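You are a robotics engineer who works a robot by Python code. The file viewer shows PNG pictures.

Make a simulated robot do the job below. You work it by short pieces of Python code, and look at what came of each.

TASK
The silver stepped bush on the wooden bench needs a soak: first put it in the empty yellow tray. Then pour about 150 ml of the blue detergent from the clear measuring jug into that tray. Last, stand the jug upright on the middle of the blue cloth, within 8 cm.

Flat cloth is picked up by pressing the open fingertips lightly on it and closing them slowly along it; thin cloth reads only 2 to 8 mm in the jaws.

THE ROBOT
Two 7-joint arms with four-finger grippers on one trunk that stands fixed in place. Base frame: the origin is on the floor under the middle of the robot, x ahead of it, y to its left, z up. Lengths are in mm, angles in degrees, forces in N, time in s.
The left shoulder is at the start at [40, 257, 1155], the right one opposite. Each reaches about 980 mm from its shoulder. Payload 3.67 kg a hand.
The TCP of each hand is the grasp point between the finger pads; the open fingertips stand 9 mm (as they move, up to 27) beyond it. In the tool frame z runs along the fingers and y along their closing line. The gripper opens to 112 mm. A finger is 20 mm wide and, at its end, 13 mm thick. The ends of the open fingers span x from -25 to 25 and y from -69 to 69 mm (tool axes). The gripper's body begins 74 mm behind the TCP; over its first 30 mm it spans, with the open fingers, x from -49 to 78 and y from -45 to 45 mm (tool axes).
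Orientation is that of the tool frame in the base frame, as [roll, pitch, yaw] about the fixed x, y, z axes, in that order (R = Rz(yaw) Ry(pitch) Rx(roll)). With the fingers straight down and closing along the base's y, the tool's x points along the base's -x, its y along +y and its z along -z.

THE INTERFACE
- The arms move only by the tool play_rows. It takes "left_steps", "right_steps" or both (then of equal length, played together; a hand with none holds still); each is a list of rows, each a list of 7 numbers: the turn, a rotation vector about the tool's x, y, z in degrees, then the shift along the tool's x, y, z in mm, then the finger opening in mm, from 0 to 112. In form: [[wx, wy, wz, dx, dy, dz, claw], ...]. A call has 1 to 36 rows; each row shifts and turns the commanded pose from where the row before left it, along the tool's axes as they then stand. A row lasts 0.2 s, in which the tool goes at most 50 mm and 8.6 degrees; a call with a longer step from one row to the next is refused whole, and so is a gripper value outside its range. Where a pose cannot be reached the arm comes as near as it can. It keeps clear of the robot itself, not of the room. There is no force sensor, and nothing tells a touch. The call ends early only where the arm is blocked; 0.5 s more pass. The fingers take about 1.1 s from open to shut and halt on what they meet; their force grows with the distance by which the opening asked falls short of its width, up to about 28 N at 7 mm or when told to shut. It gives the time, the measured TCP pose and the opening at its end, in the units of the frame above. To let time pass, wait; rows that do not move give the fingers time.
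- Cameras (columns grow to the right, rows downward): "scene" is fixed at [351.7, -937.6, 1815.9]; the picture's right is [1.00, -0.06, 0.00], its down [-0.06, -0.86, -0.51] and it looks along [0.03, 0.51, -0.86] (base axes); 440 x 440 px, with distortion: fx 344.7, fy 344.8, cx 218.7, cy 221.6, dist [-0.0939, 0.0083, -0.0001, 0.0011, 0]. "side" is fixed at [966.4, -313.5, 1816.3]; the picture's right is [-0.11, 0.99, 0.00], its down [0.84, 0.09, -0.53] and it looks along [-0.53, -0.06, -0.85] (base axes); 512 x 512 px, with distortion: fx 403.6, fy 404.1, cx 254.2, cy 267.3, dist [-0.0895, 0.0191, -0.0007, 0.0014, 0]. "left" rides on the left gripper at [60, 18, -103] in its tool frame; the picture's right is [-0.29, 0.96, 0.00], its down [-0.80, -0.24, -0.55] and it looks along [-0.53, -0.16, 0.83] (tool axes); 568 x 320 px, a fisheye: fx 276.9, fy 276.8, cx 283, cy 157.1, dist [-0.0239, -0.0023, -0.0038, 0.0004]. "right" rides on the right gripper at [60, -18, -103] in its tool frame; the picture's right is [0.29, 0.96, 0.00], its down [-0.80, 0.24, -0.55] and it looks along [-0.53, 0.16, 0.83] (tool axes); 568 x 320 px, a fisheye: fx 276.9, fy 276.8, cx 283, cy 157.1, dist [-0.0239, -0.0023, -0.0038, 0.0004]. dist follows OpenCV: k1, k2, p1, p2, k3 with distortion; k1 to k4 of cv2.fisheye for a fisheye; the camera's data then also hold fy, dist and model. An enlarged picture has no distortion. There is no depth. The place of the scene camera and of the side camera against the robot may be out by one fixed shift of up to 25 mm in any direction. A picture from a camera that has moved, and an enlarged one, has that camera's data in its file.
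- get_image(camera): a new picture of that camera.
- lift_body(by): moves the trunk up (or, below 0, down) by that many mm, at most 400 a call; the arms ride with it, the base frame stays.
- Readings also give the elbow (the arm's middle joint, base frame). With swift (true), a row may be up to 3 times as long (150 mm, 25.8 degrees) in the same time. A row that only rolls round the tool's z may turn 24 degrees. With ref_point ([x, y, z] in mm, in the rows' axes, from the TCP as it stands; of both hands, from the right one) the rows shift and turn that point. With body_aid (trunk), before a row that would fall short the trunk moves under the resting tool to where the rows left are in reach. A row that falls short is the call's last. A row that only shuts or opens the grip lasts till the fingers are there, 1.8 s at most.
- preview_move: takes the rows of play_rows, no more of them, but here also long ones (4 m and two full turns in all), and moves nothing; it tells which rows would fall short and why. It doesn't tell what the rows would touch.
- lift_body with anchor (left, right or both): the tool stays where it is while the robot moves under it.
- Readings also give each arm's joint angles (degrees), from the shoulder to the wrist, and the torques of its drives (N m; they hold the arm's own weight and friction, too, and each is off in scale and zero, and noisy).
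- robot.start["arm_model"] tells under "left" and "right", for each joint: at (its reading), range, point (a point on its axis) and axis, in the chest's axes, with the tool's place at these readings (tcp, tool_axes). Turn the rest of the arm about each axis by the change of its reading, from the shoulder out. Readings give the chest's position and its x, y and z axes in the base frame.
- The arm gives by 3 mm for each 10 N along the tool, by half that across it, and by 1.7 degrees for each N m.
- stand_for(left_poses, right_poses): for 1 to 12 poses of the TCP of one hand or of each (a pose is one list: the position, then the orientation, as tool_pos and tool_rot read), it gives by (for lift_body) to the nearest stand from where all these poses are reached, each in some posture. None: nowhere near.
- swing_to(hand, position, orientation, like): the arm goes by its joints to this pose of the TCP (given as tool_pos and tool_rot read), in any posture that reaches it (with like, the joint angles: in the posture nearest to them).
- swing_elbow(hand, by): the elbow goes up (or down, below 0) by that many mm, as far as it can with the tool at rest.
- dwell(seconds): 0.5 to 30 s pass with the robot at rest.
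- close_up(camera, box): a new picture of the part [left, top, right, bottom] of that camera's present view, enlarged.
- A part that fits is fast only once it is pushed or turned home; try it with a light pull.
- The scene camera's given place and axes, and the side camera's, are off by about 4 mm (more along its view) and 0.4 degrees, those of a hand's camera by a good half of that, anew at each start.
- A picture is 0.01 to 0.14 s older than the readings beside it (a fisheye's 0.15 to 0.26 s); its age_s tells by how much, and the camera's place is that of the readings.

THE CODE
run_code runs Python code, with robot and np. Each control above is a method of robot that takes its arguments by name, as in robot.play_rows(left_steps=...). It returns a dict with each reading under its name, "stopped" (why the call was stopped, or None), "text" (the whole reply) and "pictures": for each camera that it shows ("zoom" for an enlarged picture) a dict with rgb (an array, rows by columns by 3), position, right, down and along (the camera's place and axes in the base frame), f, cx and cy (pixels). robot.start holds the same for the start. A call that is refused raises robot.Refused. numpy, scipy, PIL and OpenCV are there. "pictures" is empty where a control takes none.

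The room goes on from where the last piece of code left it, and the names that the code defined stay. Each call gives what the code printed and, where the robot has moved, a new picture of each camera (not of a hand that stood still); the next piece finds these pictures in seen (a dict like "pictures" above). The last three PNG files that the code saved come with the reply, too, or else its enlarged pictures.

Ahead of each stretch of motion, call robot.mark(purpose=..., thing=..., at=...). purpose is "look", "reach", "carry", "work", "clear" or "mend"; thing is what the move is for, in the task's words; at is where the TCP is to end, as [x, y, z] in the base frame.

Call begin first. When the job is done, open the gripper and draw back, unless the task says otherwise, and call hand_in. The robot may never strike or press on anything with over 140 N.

Request:
begin()

```text
The code runs in /workdir/runs/start0.
t: 0.0
left_tool_pos: [508.1, -8.1, 1234.6]
left_tool_rot: [-179.9, -0.1, -180.0]
left_gripper_width: 111.9
left_joint angles: [110.0, 16.2, -72.3, 81.3, -73.0, 114.8, -108.1]
left_joint torques: [24.75, 2.55, 10.28, -2.07, 0.2, -0.38, 0.02]
left_elbow: [361.2, 325.2, 1281.0]
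right_tool_pos: [49.1, -578.2, 1158.8]
right_tool_rot: [-180.0, -0.2, 180.0]
right_gripper_width: 111.8
right_joint angles: [133.1, -4.0, 63.6, 127.4, 39.8, 83.1, 49.3]
right_joint torques: [8.39, -6.32, -5.97, -10.8, 0.12, -0.13, 0.12]
right_elbow: [287.4, -260.5, 1403.4]
trunk travel left (down, up): [-275.0, 239.0]
chest position: [4.2, -1.9, 1153.5]
chest axes: [[1.0, 0.0002, -0.0037], [-0.0002, 1.0, 0.0013], [0.0037, -0.0013, 1.0]]
at 0 s; pictures: scene, right, left, side
```

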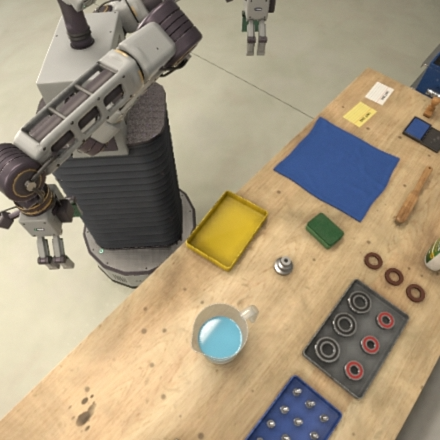

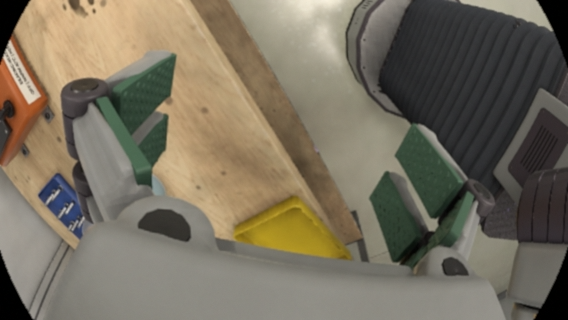

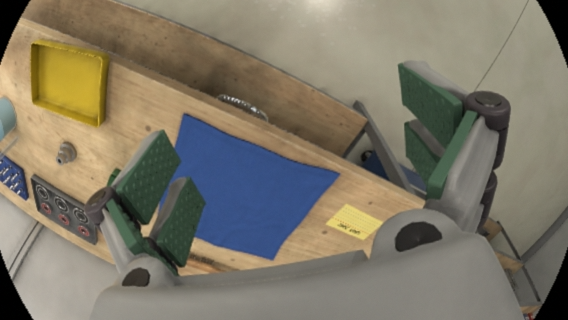

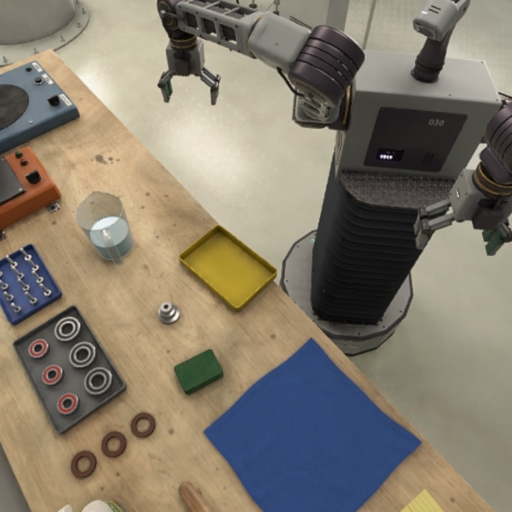

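```python
import json, cv2
from PIL import Image
S=robot.start
print(S.keys())
for k,v in S['pictures'].items():
    print(k,{a:(b if a!='rgb' else b.shape) for a,b in v.items()})
print(S['arm_model'])
z1=robot.close_up(camera='scene',box=[175,285,275,385])
z2=robot.close_up(camera='side',box=[55,175,155,275])
print(z1['text']); print({a:(b if a!='rgb' else b.shape) for a,b in z1['pictures']['zoom'].items()})
```

```text
dict_keys(['stopped', 'text', 't', 'left_tool_pos', 'left_tool_rot', 'left_gripper_width', 'left_joint angles', 'left_joint torques', 'left_elbow', 'right_tool_pos', 'right_tool_rot', 'right_gripper_width', 'right_joint angles', 'right_joint torques', 'right_elbow', 'trunk travel left (down, up)', 'chest position', 'chest axes', 'pictures', 'arm_model'])
scene {'position': array([ 351.7, -937.6, 1815.9]), 'right': array([ 0.9979, -0.0642,  0.    ]), 'down': array([-0.0553, -0.8605, -0.5064]), 'along': array([ 0.0325,  0.5054, -0.8623]), 'f': 344.7, 'cx': 218.7, 'cy': 221.6, 'fy': 344.8, 'dist': array([-0.0939,  0.0083, -0.0001,  0.0011,  0.    ]), 'model': 'radial', 'age_s': 0.079, 'rgb': (440, 440, 3)}
right {'position': array([ -12.8, -597.7, 1261.3]), 'right': array([-0.2875,  0.9578,  0.0012]), 'down': array([0.7975, 0.2386, 0.5541]), 'along': array([ 0.5304,  0.1602, -0.8325]), 'f': 276.9, 'cx': 283.0, 'cy': 157.1, 'fy': 276.8, 'dist': array([-0.0239, -0.0023, -0.0038,  0.0004]), 'model': 'fisheye', 'age_s': 0.229, 'rgb': (320, 568, 3)}
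left {'position': array([ 446.7,   10.2, 1340.3]), 'right': array([ 2.879e-01,  9.577e-01, -9.000e-04]), 'down': array([ 0.7981, -0.2394,  0.553 ]), 'along': array([ 0.5293, -0.1599, -0.8332]), 'f': 276.9, 'cx': 283.0, 'cy': 157.1, 'fy': 276.8, 'dist': array([-0.0239, -0.0023, -0.0038,  0.0004]), 'model': 'fisheye', 'age_s': 0.226, 'rgb': (320, 568, 3)}
side {'position': array([ 966.4, -313.5, 1816.3]), 'right': array([-0.1082,  0.9941,  0.    ]), 'down': array([ 0.8417,  0.0916, -0.5322]), 'along': array([-0.529 , -0.0576, -0.8466]), 'f': 403.6, 'cx': 254.2, 'cy': 267.3, 'fy': 404.1, 'dist': array([-0.0895,  0.0191, -0.0007,  0.0014,  0.    ]), 'model': 'radial', 'age_s': 0.098, 'rgb': (512, 512, 3)}
{'left': {'at': [109.96, 16.21, -72.3, 81.26, -73.0, 114.85, -108.12], 'range': [[-66.0, 170.0], [-23.0, 147.0], [-147.0, 147.0], [2.0, 144.0], [-164.0, 164.0], [-115.0, 115.0], [-172.0, 172.0]], 'point': [[35.7, 182.6, 0.8], [35.7, 258.0, 0.7], [130.8, 287.5, 35.6], [357.2, 326.7, 129.2], [421.1, 230.0, 192.2], [497.2, -4.0, 307.4], [497.5, -4.1, 252.4]], 'axis': [[0.0, -1.0, 0.0013], [-0.3449, 0.0012, 0.9386], [-0.9013, -0.2795, -0.3308], [0.4082, -0.293, -0.8646], [-0.2799, 0.8613, -0.4241], [0.9503, 0.3113, 0.005], [-0.0061, 0.0026, 1.0]], 'slides': [False, False, False, False, False, False, False], 'tcp': [498.5, -4.6, 85.9], 'tool_axes': [[-1.0, -0.0004, -0.0061], [-0.0004, 1.0, -0.0026], [0.0061, -0.0026, -1.0]]}, 'right': {'at': [133.06, -4.01, 63.65, 127.37, 39.8, 83.08, 49.31], 'range': [[-66.0, 170.0], [-23.0, 147.0], [-147.0, 147.0], [2.0, 144.0], [-164.0, 164.0], [-115.0, 115.0], [-172.0, 172.0]], 'point': [[35.7, -179.6, 1.3], [35.7, -255.1, 1.4], [112.3, -247.6, 73.5], [282.6, -259.1, 253.6], [213.6, -371.1, 262.6], [38.0, -575.7, 229.2], [38.3, -575.8, 174.2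]], 'axis': [[0.0, -1.0, 0.0013], [0.6855, -0.0009, -0.7281], [0.7263, 0.0707, 0.6837], [0.6368, -0.4436, -0.6306], [-0.6464, -0.753, -0.1231], [0.7583, -0.6519, 0.006], [0.0063, -0.0019, -1.0]], 'slides': [False, False, False, False, False, False, False], 'tcp': [39.4, -576.1, 7.7], 'tool_axes': [[-1.0, -0.0001, -0.0063], [-0.0001, 1.0, -0.0019], [0.0063, -0.0019, -1.0]]}}
4.24 times; it has an f, cx and cy of its own
{'position': array([ 351.7, -937.6, 1815.9]), 'right': array([ 0.9979, -0.0642,  0.    ]), 'down': array([-0.0553, -0.8605, -0.5064]), 'along': array([ 0.0325,  0.5054, -0.8623]), 'f': 1461.4, 'cx': 193.0, 'cy': -269.6, 'age_s': 0.079, 'rgb': (440, 440, 3)}
at 0 s; pictures: 002_zoom.png, 003_zoom.png
```

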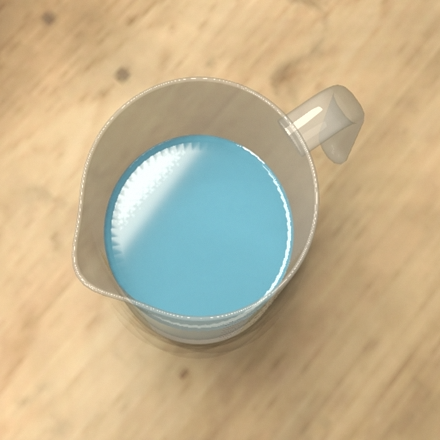

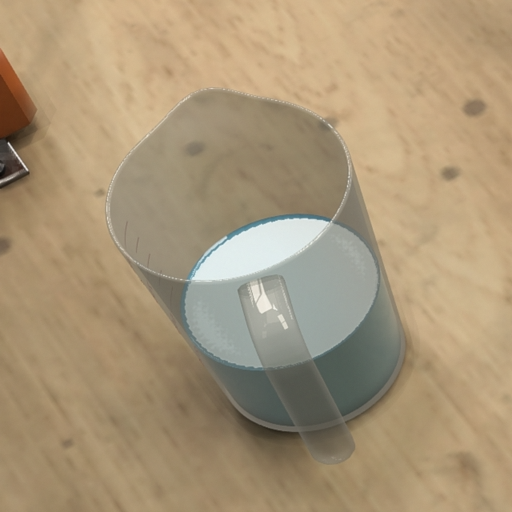

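```python
Z={'jug_scene':z1['pictures']['zoom'],'jug_side':z2['pictures']['zoom']}
def cu(name,cam,box,scale=2):
    r=robot.close_up(camera=cam,box=box)
    p=r['pictures']['zoom']; Z[name]=p
    return p
def save(p,fn,scale=2):
    im=p['rgb'] if isinstance(p,dict) else p
    Image.fromarray(im).resize((int(im.shape[1]*scale),int(im.shape[0]*scale)),Image.BICUBIC).save(fn)
cu('bush_scene','scene',[250,232,318,300])
cu('bush_side','side',[130,275,210,355])
cu('tray_scene','scene',[175,180,280,285])
cu('tray_side','side',[170,210,285,325])
save(Z['bush_scene'],'a.png');save(Z['bush_side'],'b.png')
```

```text
at 0 s; pictures: a.png, b.png
```

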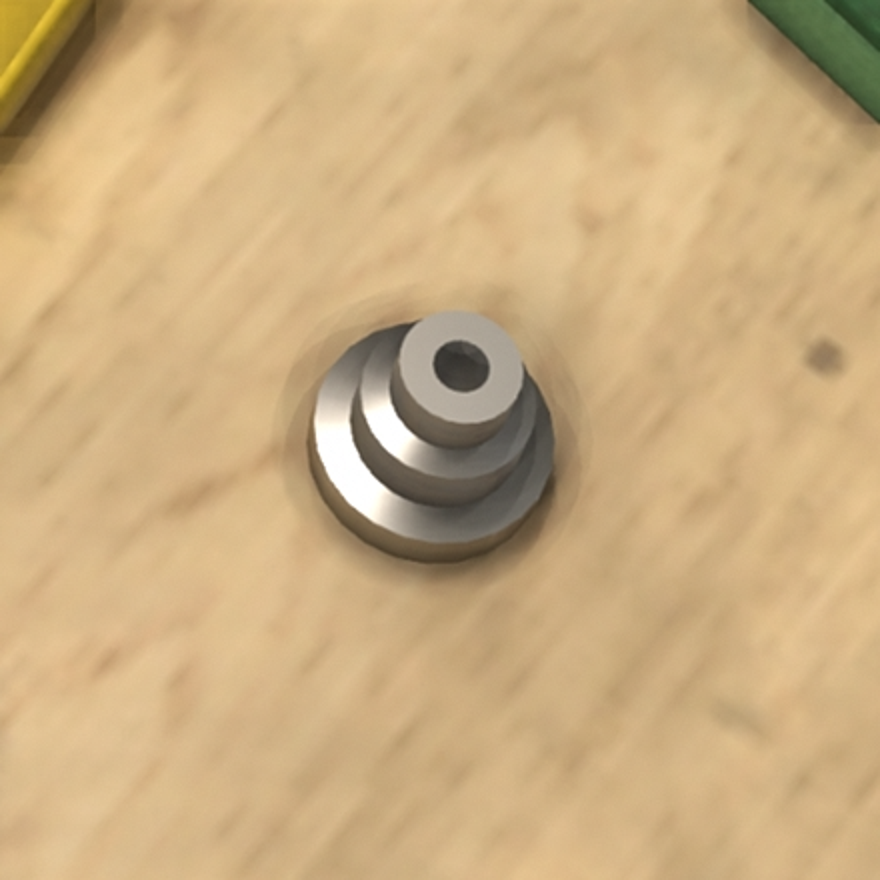

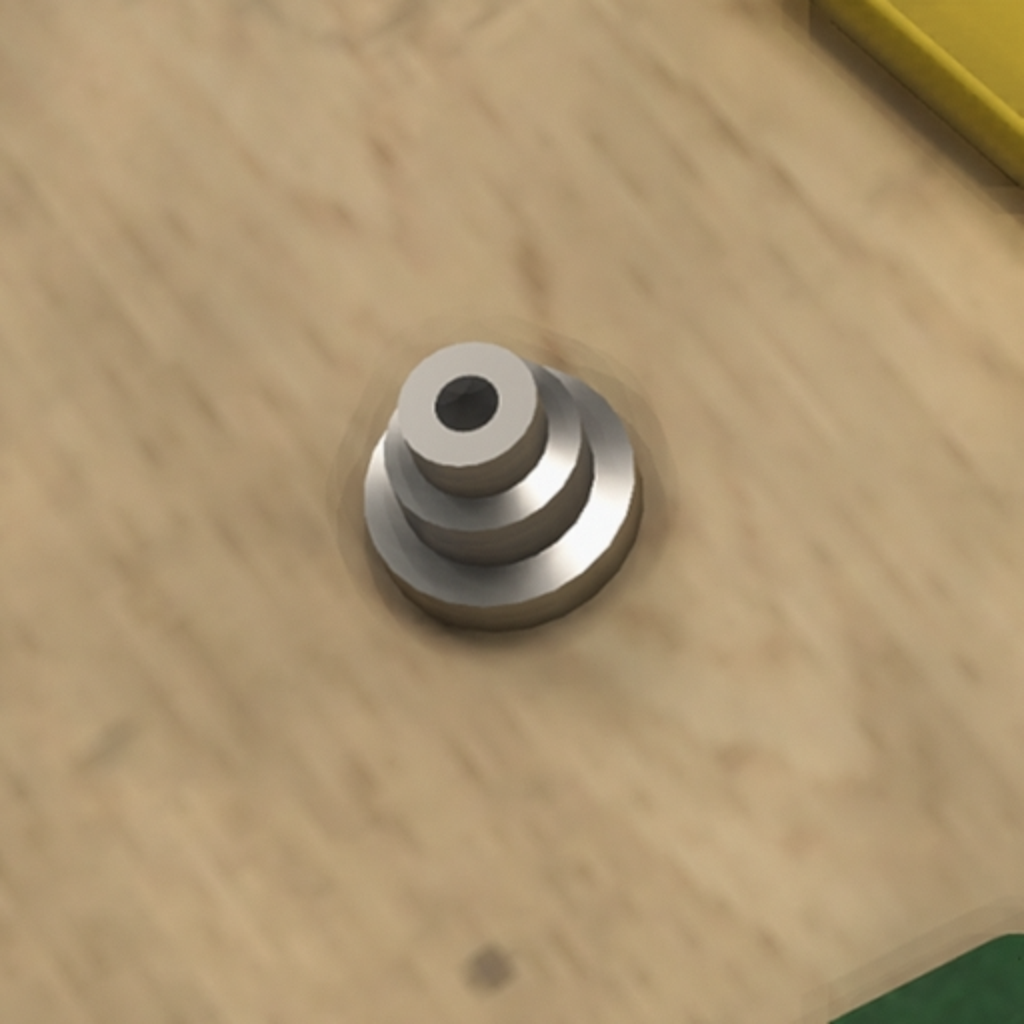

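```python
save(Z['tray_scene'],'a.png');save(Z['tray_side'],'b.png')
```

```text
at 0 s; pictures: a.png, b.png
```

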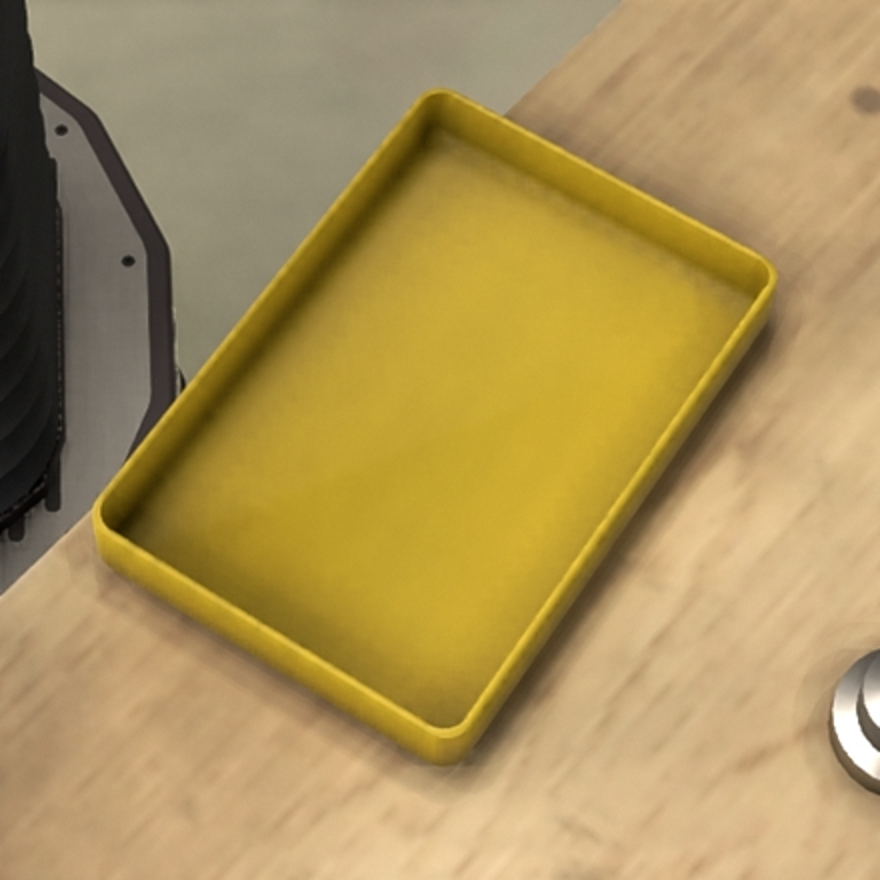

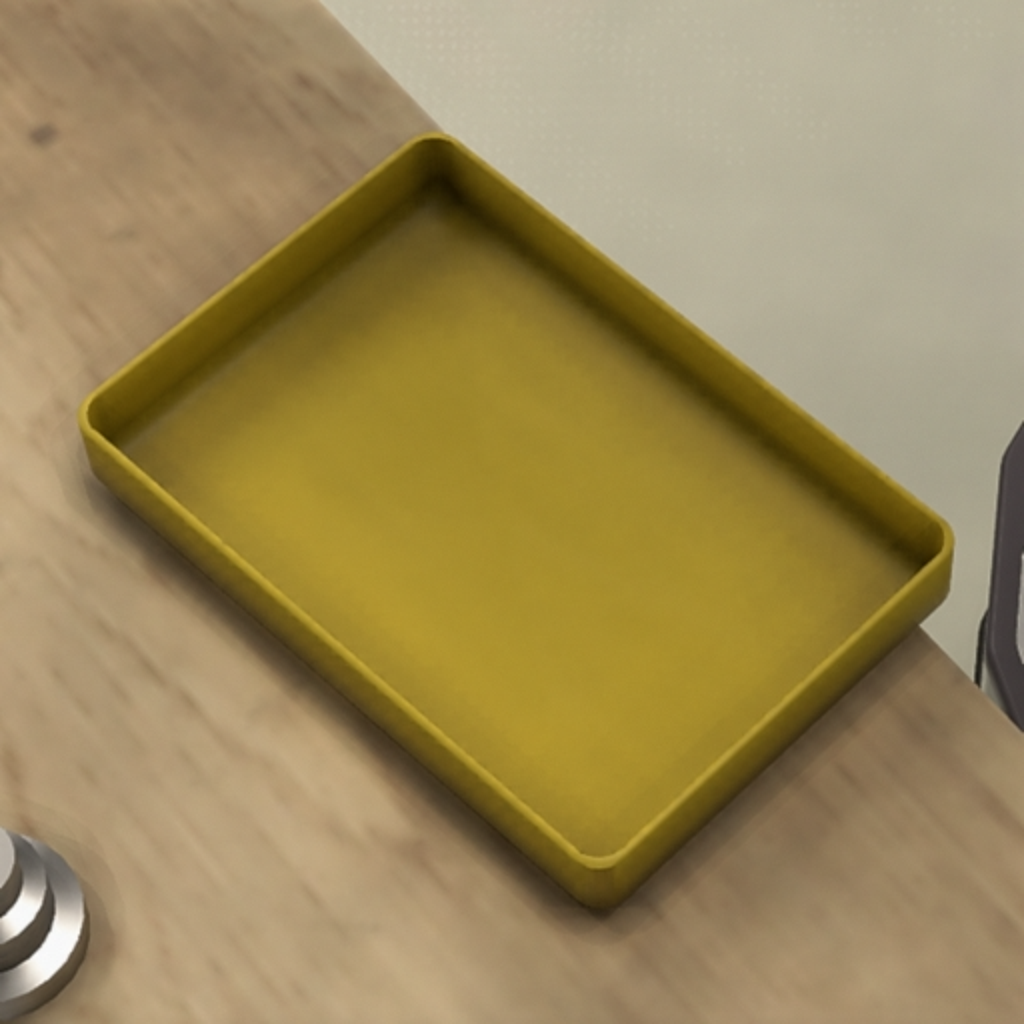

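```python
from scipy.spatial.transform import Rotation as Rot
from scipy.optimize import least_squares
def ray(p,uv):
    uv=np.array(uv,float)
    K=np.array([[p['f'],0,p['cx']],[0,p.get('fy',p['f']),p['cy']],[0,0,1]])
    m=p.get('model')
    if m=='fisheye':
        xy=cv2.fisheye.undistortPoints(uv.reshape(1,1,2),K,np.array(p['dist'],float)).ravel()
    elif m=='radial':
        xy=cv2.undistortPointsIter(uv.reshape(1,1,2),K,np.array(p['dist'],float),None,None,(3,100,1e-9)).ravel()
    else:
        xy=np.array([(uv[0]-p['cx'])/p['f'],(uv[1]-p['cy'])/p['f']])
    d=xy[0]*np.array(p['right'])+xy[1]*np.array(p['down'])+np.array(p['along'])
    return np.array(p['position'],float),d/np.linalg.norm(d)
def proj(p,X):
    X=np.atleast_2d(X)-np.array(p['position'])
    C=np.stack([X@p['right'],X@p['down'],X@p['along']],1)
    K=np.array([[p['f'],0,p['cx']],[0,p.get('fy',p['f']),p['cy']],[0,0,1]])
    m=p.get('model')
    if m=='fisheye':
        r=np.hypot(C[:,0],C[:,1]);th=np.arctan2(r,C[:,2]);k=p['dist']
        td=th*(1+k[0]*th**2+k[1]*th**4+k[2]*th**6+k[3]*th**8)
        xy=C[:,:2]*(td/np.maximum(r,1e-9))[:,None]
        return xy*[K[0,0],K[1,1]]+K[:2,2]
    if m=='radial':
        return cv2.projectPoints(C,np.zeros(3),np.zeros(3),K,np.array(p['dist'],float))[0].reshape(-1,2)
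    return C[:,:2]/C[:,2:]*p['f']+K[:2,2]
def tri(*obs):
    A=np.zeros((3,3));b=np.zeros(3);rs=[]
    for p,uv in obs:
        o,d=ray(p,uv);M=np.eye(3)-np.outer(d,d);A+=M;b+=M@o;rs.append((M,o))
    X=np.linalg.solve(A,b)
    return X,[round(float(np.linalg.norm(M@(X-o))),1) for M,o in rs]
def onz(p,uv,z):
    o,d=ray(p,uv);return o+d*(z-o[2])/d[2]
def h(u,v,s=2): return ((u+.5)/s-.5,(v+.5)/s-.5)
np.set_printoptions(precision=1,suppress=True,linewidth=160)
print('bush top',tri((Z['bush_scene'],h(461,366)),(Z['bush_side'],h(466,403))))
print('knot',tri((Z['bush_scene'],h(824,357)),(Z['bush_side'],h(489,968))))
for a,b in [((438,93),(950,533)),((773,273),(598,864)),((447,735),(84,413)),((97,513),(435,136))]:
    print('tray',tri((Z['tray_scene'],h(*a)),(Z['tray_side'],h(*b))))
cu('l0','left',[0,30,150,180]); cu('r0','right',[220,150,380,280])
save(Z['l0'],'a.png');save(Z['r0'],'b.png')
print(Z['l0']['rgb'].shape,Z['r0']['rgb'].shape)
```

```text
bush top (array([ 560.2, -568.8,  955.2]), [1.6, 1.6])
knot (array([ 653.4, -551.8,  908.5]), [1.7, 1.7])
tray (array([ 418.8, -314.9,  938.3]), [0.5, 0.5])
tray (array([ 533.9, -401.6,  936.9]), [1.5, 1.5])
tray (array([ 402.9, -572.2,  936.6]), [1.6, 1.6])
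tray (array([ 289.9, -484.4,  938.5]), [2.1, 2.1])
(568, 568, 3) (568, 568, 3)
at 0 s; pictures: a.png, b.png
```

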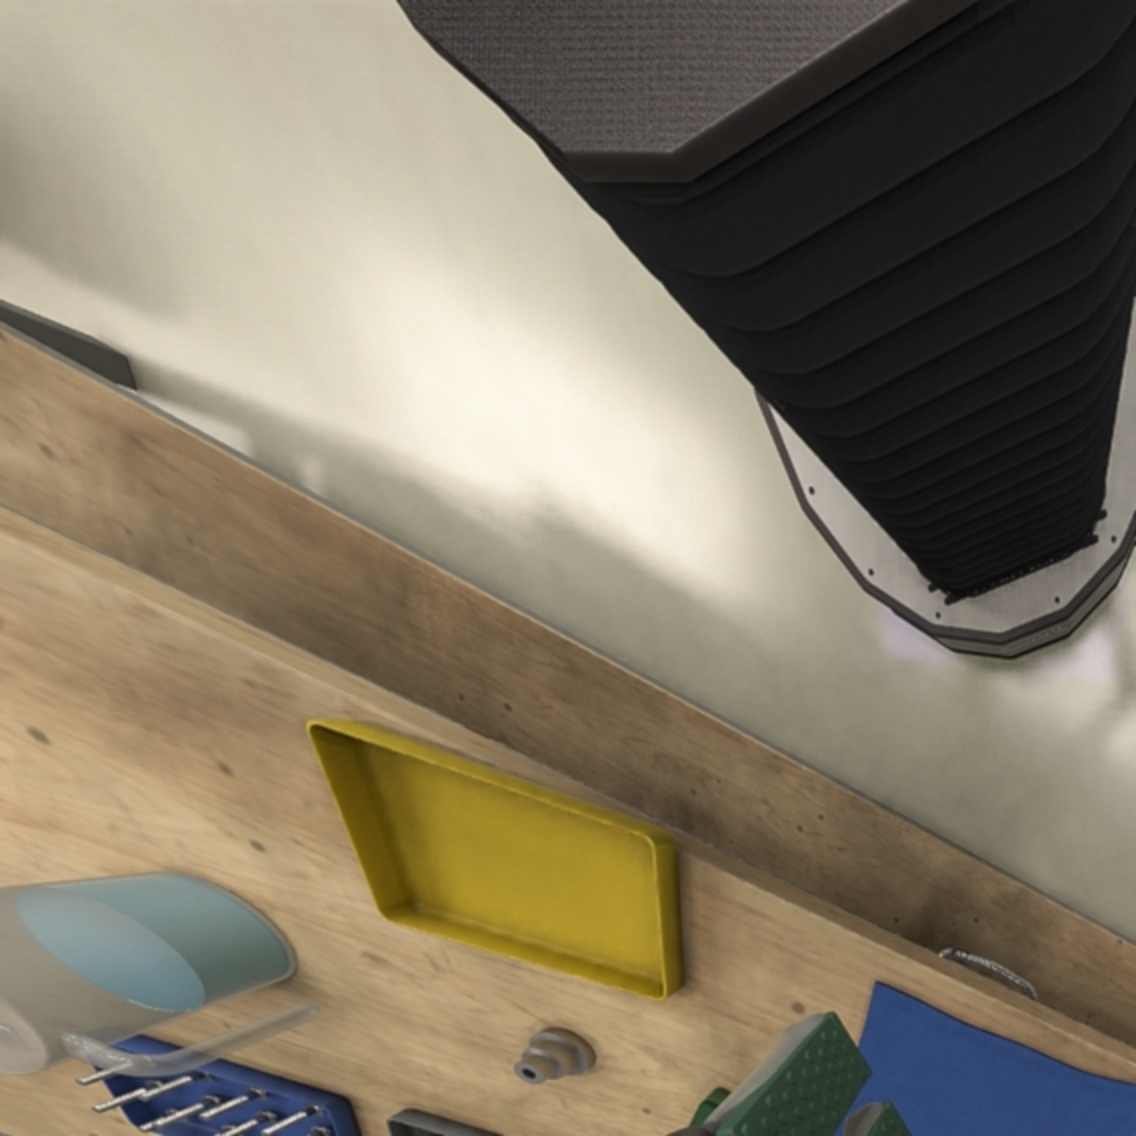

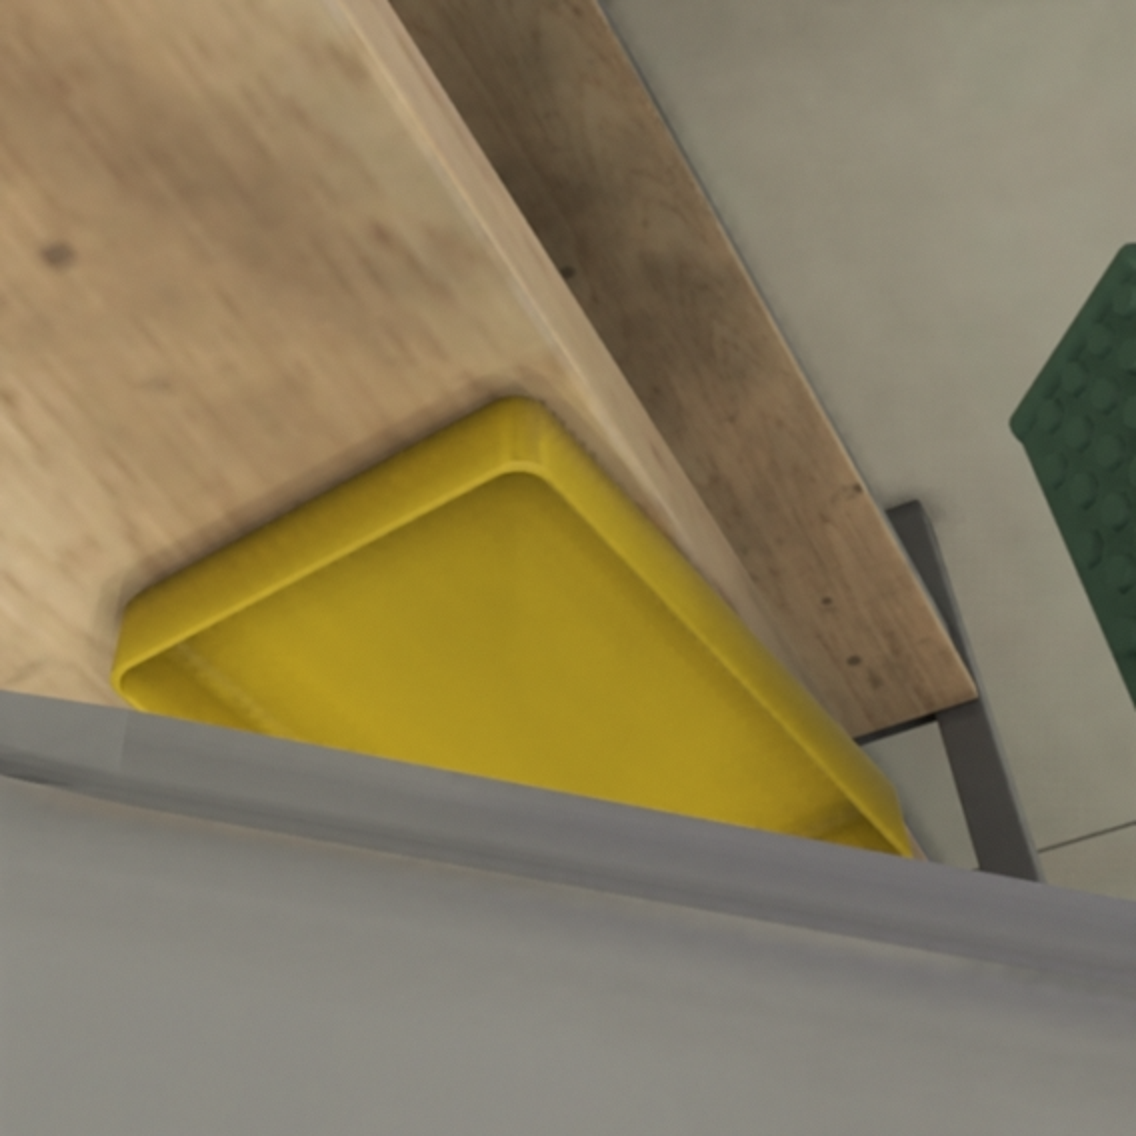

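```python
print('corner -x',tri((Z['l0'],h(313,724)),(Z['r0'],h(521,470))))
print('corner -y',tri((Z['l0'],h(386,915)),(Z['r0'],h(117,683))))
print('knot',tri((Z['l0'],h(38,736)),(Z['r0'],h(58,255))))
cu('l1','left',[20,25,125,130]); cu('l2','left',[35,120,95,180]); 
save(Z['l1'],'a.png');save(Z['l2'],'b.png')
```

```text
corner -x (array([ 291.2, -484. ,  926. ]), [0.3, 0.3])
corner -y (array([ 403.4, -569.2,  926.3]), [0.0, 0.0])
knot (array([ 248.9, -617.4,  950.9]), [12.0, 12.0])
at 0 s; pictures: a.png, b.png
```

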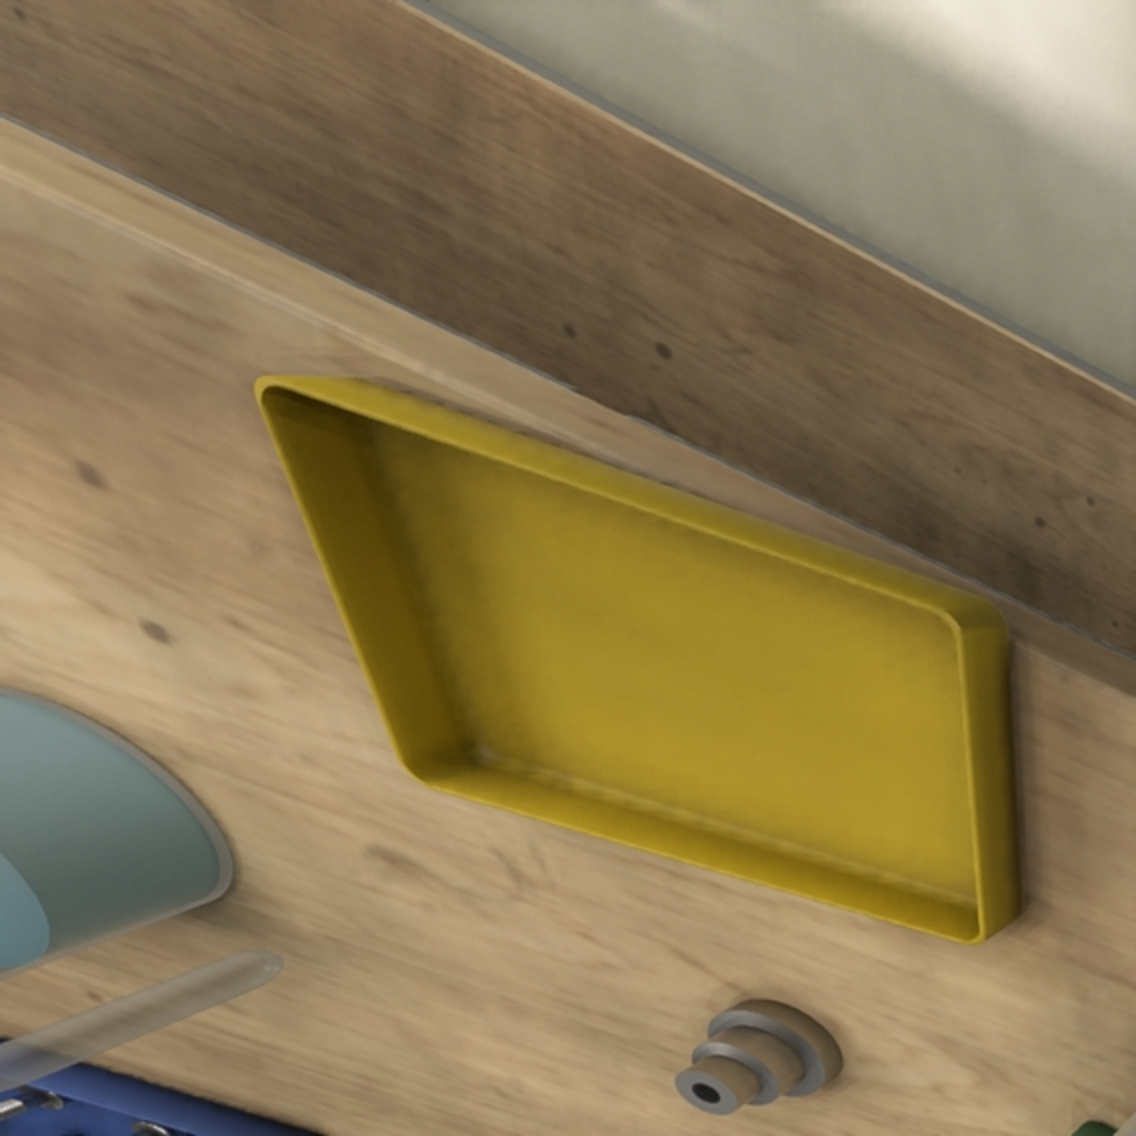

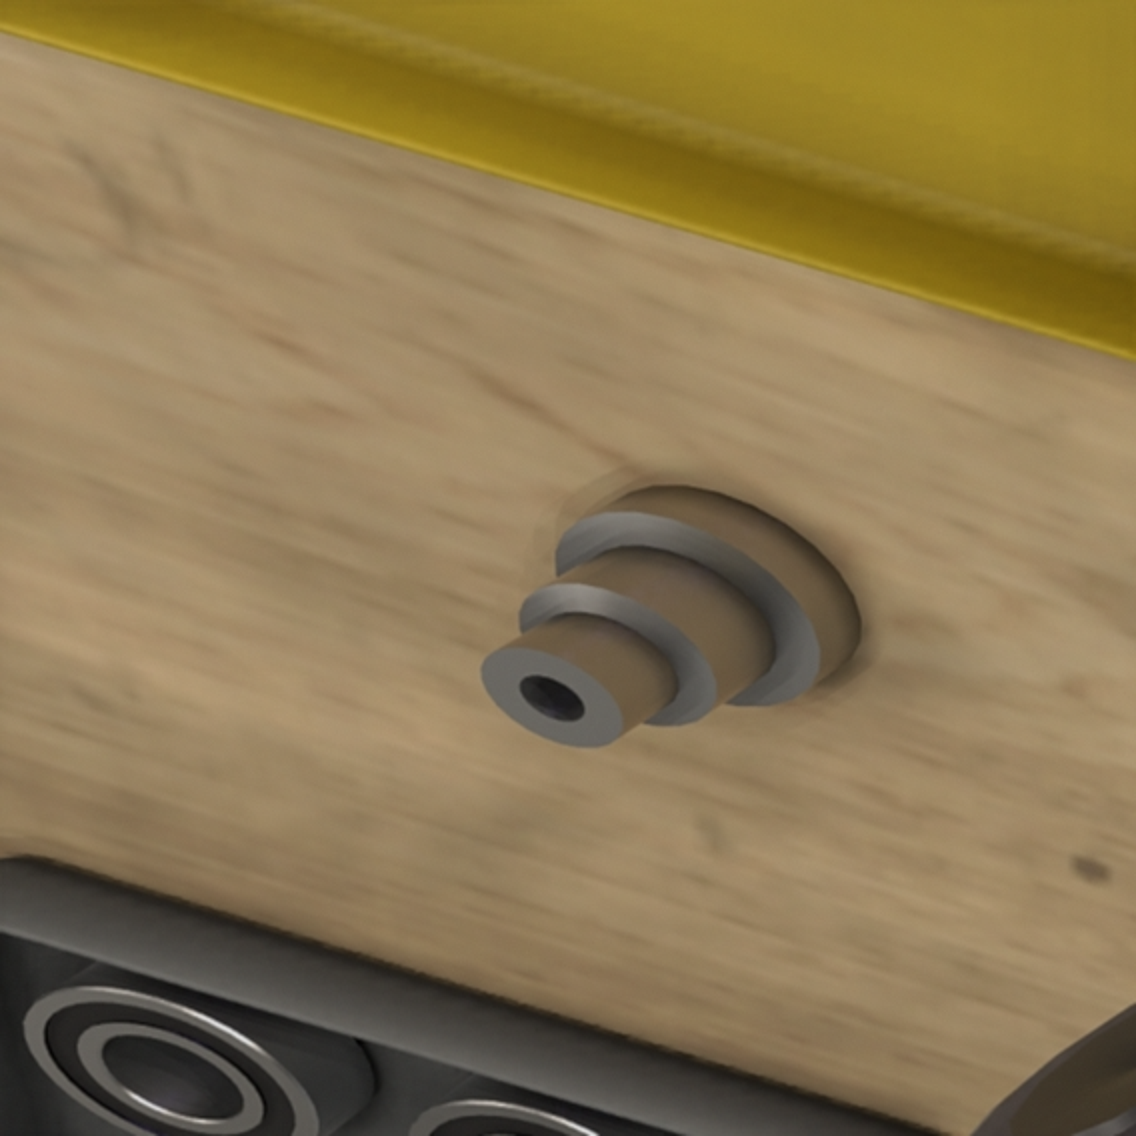

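```python
cu('cloth_scene','scene',[262,95,412,245]); cu('cloth_side','side',[190,300,430,512]); cu('cloth_left','left',[150,85,360,285])
save(Z['cloth_scene'],'a.png');save(Z['cloth_side'],'b.png');save(Z['cloth_left'],'c.png')
```

```text
at 0 s; pictures: a.png, b.png, c.png
```

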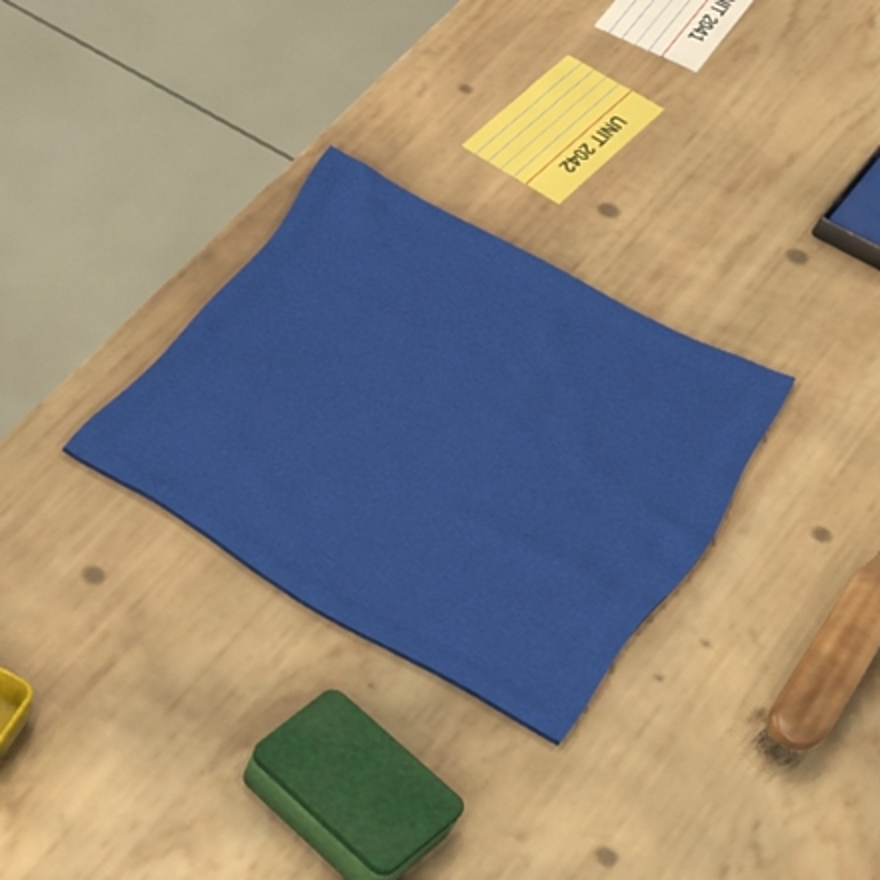

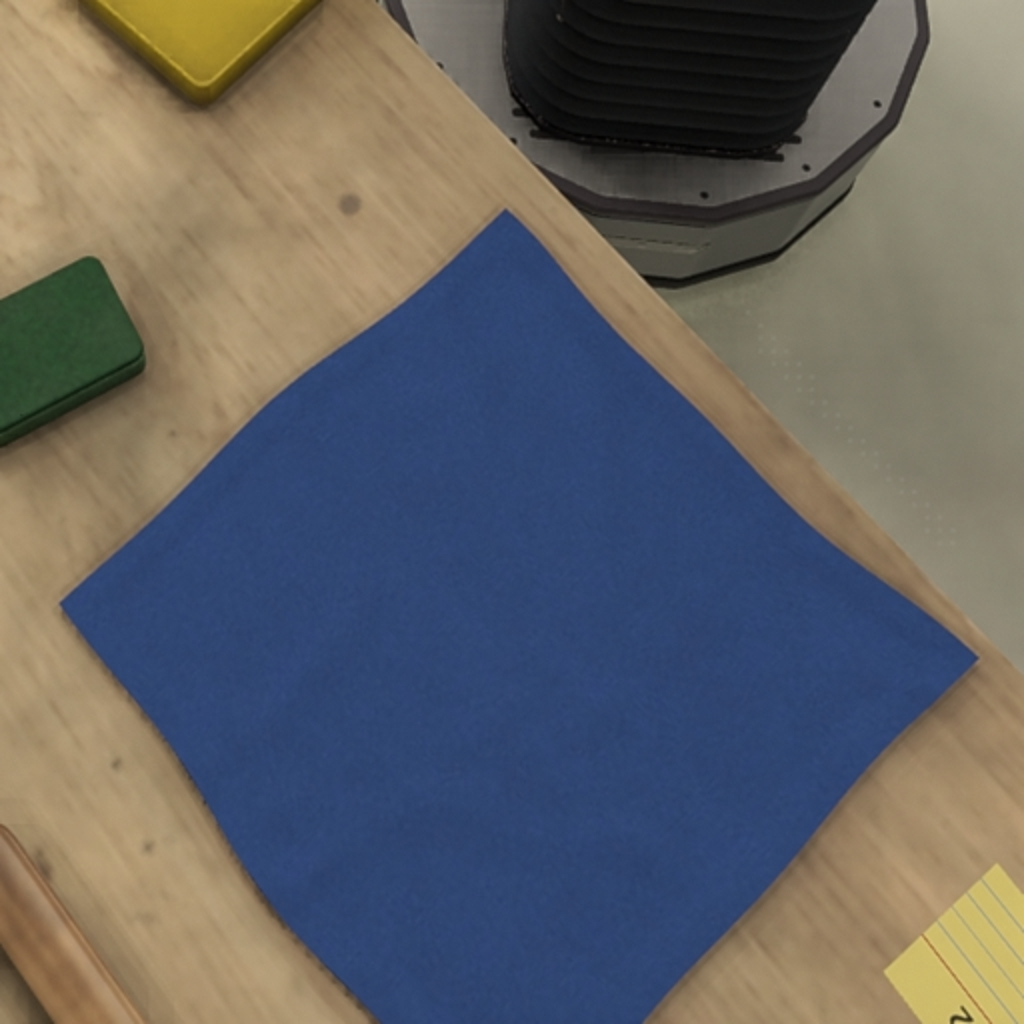

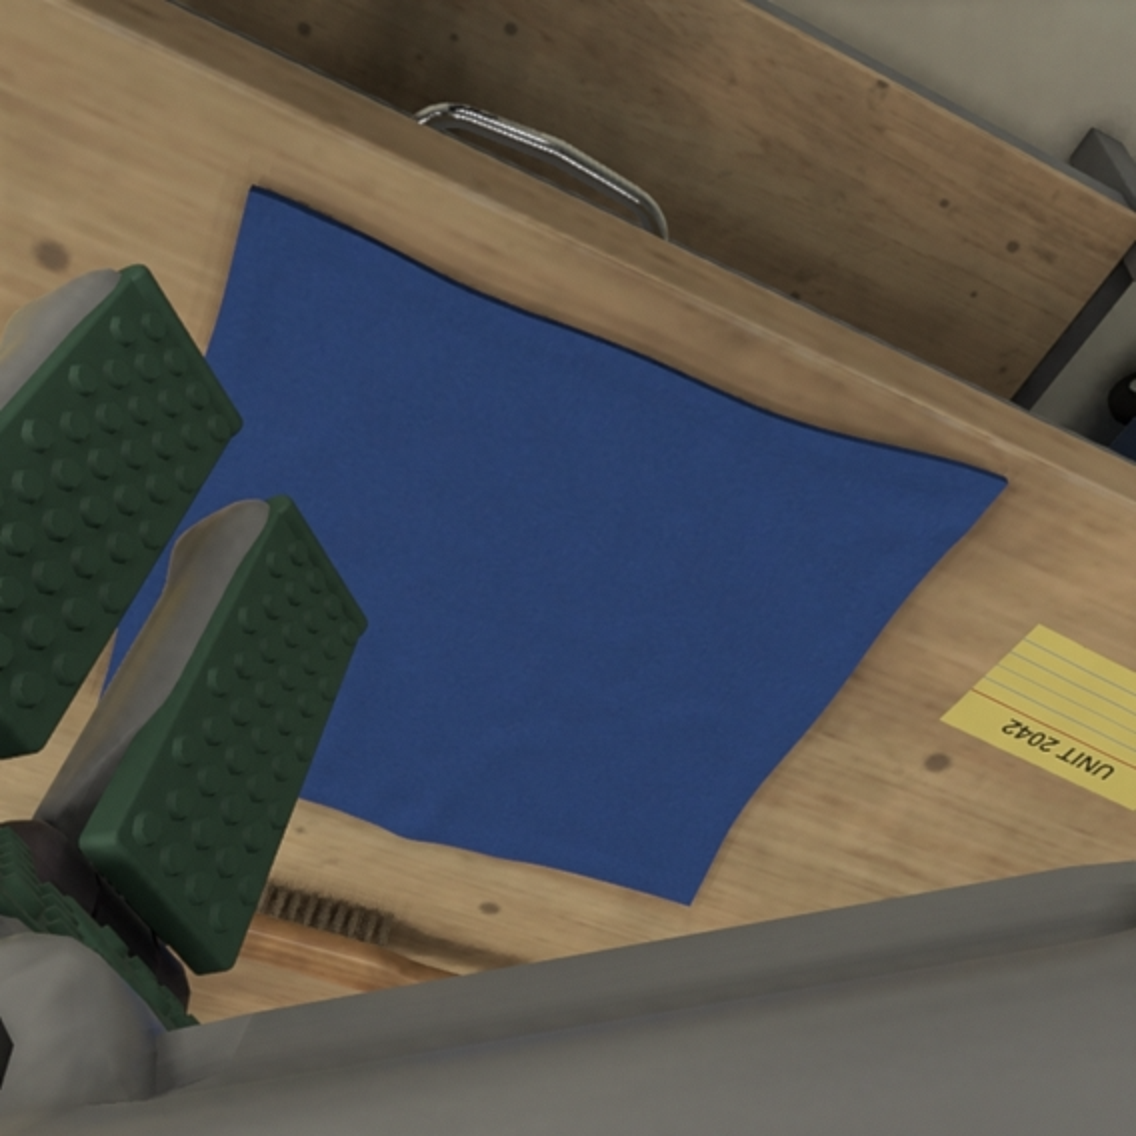

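```python
save(S['pictures']['scene'],'a.png',2.5);save(S['pictures']['side'],'b.png',2.2)
```

```text
at 0 s; pictures: a.png, b.png
```

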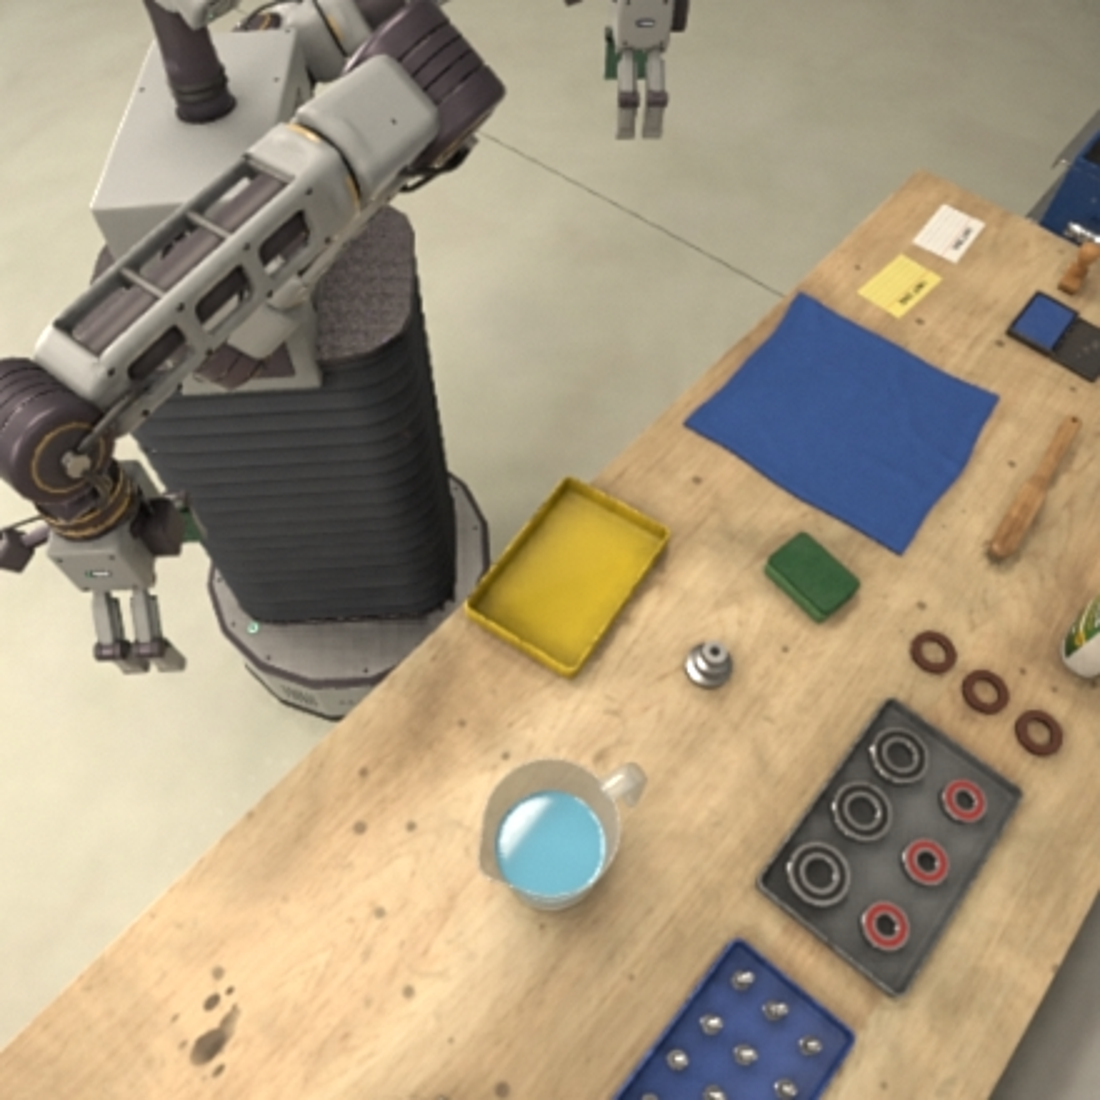

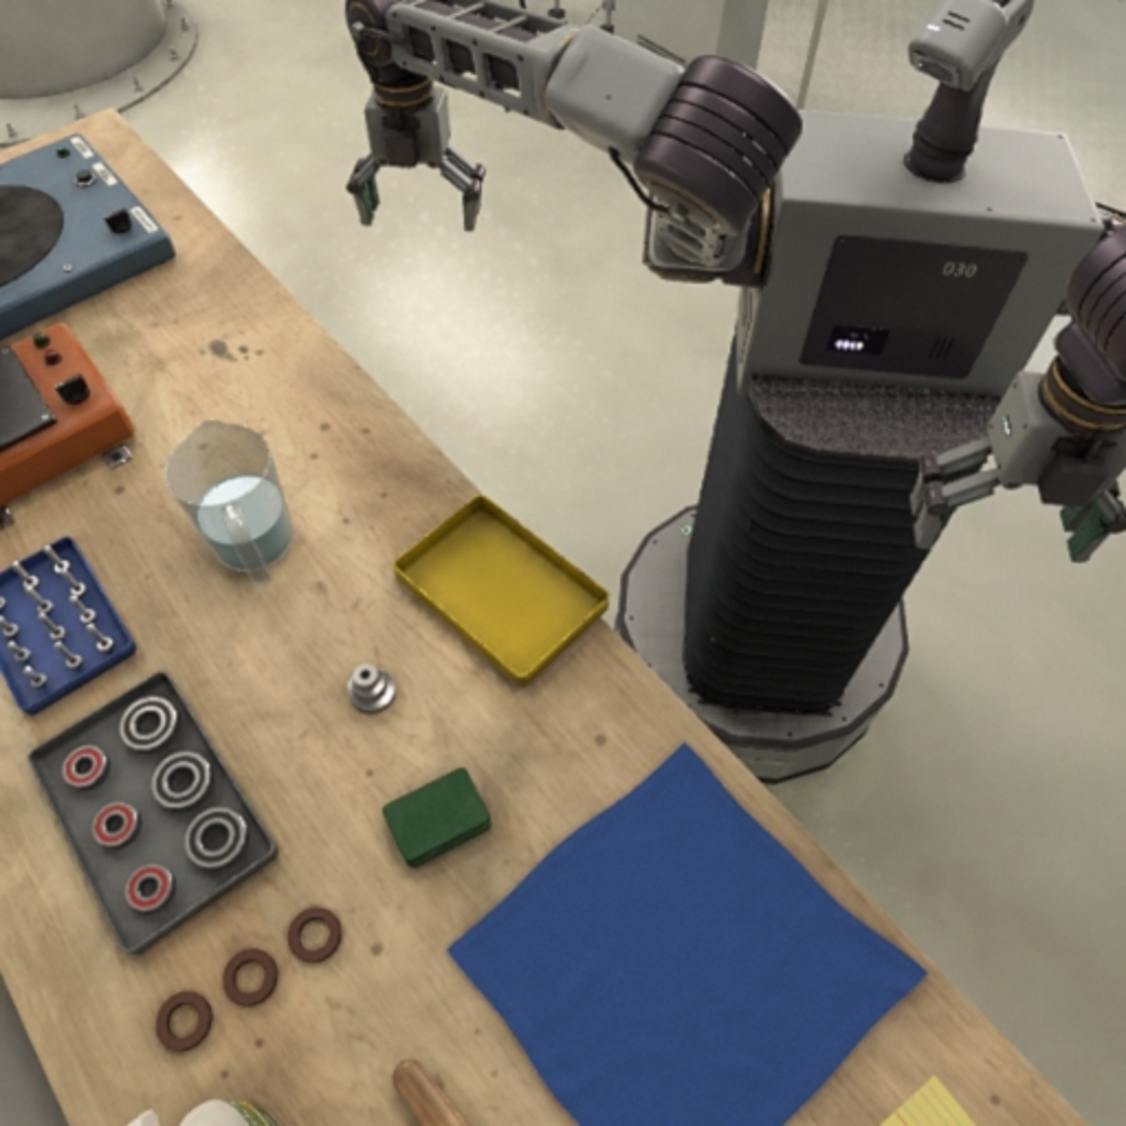

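```python
CAM={'jug_scene':'scene','bush_scene':'scene','tray_scene':'scene','cloth_scene':'scene','jug_side':'side','bush_side':'side','tray_side':'side','cloth_side':'side','l0':'left','l1':'left','l2':'left','cloth_left':'left','r0':'right'}
OBS={
'cA':[('cloth_scene',h(65,450)),('cloth_side',h(506,210)),('cloth_left',h(252,187))],
'cB':[('cloth_scene',h(331,147)),('cloth_side',h(979,658)),('cloth_left',h(1007,482))],
'cC':[('cloth_scene',h(795,378)),('cloth_left',h(690,906))],
'cD':[('cloth_scene',h(559,742)),('cloth_side',h(61,604))],
'T_k1':[('cloth_scene',h(93,575)),('cloth_side',h(350,204)),('cloth_left',h(51,256))],
'card1':[('cloth_scene',h(463,146)),('cloth_side',h(997,864)),('cloth_left',h(1039,624))],
'card2':[('cloth_scene',h(559,204)),('cloth_side',h(884,971)),('cloth_left',h(940,720))],
'T_k2':[('cloth_scene',h(608,210)),('cloth_left',h(937,762))],
'T_k3':[('cloth_scene',h(821,534)),('cloth_left',h(489,908))],
'bush':[('bush_scene',h(461,366)),('bush_side',h(466,403)),('l2',h(552,697))],
'T_k4':[('bush_scene',h(824,357)),('bush_side',h(489,968)),('l2',h(1091,869))],
't1':[('tray_scene',h(438,93)),('tray_side',h(950,533)),('l1',h(955,620))],
't2':[('tray_scene',h(773,273)),('tray_side',h(598,864)),('l1',h(981,936))],
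't3':[('tray_scene',h(447,735)),('tray_side',h(84,413)),('l1',h(414,775)),('r0',h(117,683))],
't4':[('tray_scene',h(97,513)),('tray_side',h(435,136)),('l1',h(262,384)),('r0',h(521,470))],
'T_k5':[('jug_scene',(48,18)),('jug_side',(474,107)),('l1',h(90,474)),('r0',h(58,255)),('tray_side',h(42,133))],
'T_k6':[('jug_scene',(122,74)),('jug_side',(450,173)),('l1',h(155,631))],
}
def adj(p,dt,dr):
    q=dict(p);R=Rot.from_rotvec(np.radians(dr)).as_matrix()
    q['position']=np.array(p['position'])+dt
    for k in('right','down','along'): q[k]=R@np.array(p[k])
    return q
cams=['scene','side','left','right']
def bundle():
    names=list(OBS)
    X0=np.array([tri(*[(Z[a],uv) for a,uv in OBS[n]])[0] for n in names])
    def unpack(x):
        sh=x[:3];zt=x[3];c={k:(x[4+6*i:7+6*i]+(sh if k in('scene','side') else 0),x[7+6*i:10+6*i]) for i,k in enumerate(cams)}
        return sh,zt,c,x[4+6*len(cams):].reshape(-1,3)
    def res(x):
        sh,zt,c,X=unpack(x);r=list(sh/14)
        for i,k in enumerate(cams):
            s=1 if k in('scene','side') else .6
            r+=list(x[4+6*i:7+6*i]/(3*s))+list(x[7+6*i:10+6*i]/(.3*s))
        for n,P in zip(names,X):
            for a,uv in OBS[n]:
                o,d=ray(adj(Z[a],*c[CAM[a]]),uv);e=(P-o)-d*((P-o)@d);r+=list(e/0.5)
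            if n.startswith('T_'): r.append((P[2]-zt)/0.2)
        return np.array(r)
    x0=np.r_[np.zeros(3),900,np.zeros(6*len(cams)),X0.ravel()]
    s=least_squares(res,x0,loss='soft_l1')
    sh,zt,c,X=unpack(s.x)
    return sh,zt,c,dict(zip(names,X)),s
sh,zt,CORR,PTS,s=bundle()
print(sh,zt,s.cost)
for k,v in CORR.items(): print(k,v[0],np.round(v[1]*100))
for n in PTS: print(n,PTS[n],tri(*[(adj(Z[a],*CORR[CAM[a]]),uv) for a,uv in OBS[n]])[1])
```

```text
[ -6.2   2.1 -22.6] 901.3316262813942 690.2810428028075
scene [ -2.2   5.1 -22.6] [ 18. -15.  -4.]
side [-12.   -0.7 -23.3] [ 6. -2. -5.]
left [-1.2 -1.1 -1.3] [-16.  10.  -2.]
right [1.4 1.  1.7] [ 4. -7.  2.]
cA [ 579.5 -219.3  904.3] [0.2, 0.2, 0.0]
cB [792.   22.2 905.4] [0.2, 0.1, 0.1]
cC [1027.9 -195.2  908.2] [0.1, 0.1]
cD [ 816.1 -436.   904.6] [0.0, 0.0]
T_k1 [ 583.7 -308.5  901.3] [0.6, 0.3, 0.3]
card1 [881.4  21.8 901.2] [0.1, 0.2, 0.1]
card2 [930.2 -35.1 901.7] [0.2, 0.1, 0.2]
T_k2 [960.3 -42.6 901.4] [0.1, 0.1]
T_k3 [1007.7 -306.4  901.3] [0.2, 0.2]
bush [ 556.4 -565.1  946.6] [0.2, 0.3, 0.2]
T_k4 [ 648.3 -548.2  901.3] [0.1, 0.2, 0.1]
t1 [ 417.7 -314.4  929.1] [0.6, 0.9, 0.6]
t2 [ 530.4 -400.   927.9] [0.7, 0.4, 0.7]
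t3 [ 402.5 -568.2  930.1] [1.4, 1.0, 0.4, 0.9]
t4 [ 290.5 -482.4  930.7] [1.1, 1.3, 0.7, 0.8]
T_k5 [ 280.  -611.8  901.3] [12.2, 80.0, 31.5, 19.0, 30.8]
T_k6 [ 325.3 -651.7  901.4] [14.2, 47.9, 40.5]
at 0 s; pictures: none, as the robot has not moved
```

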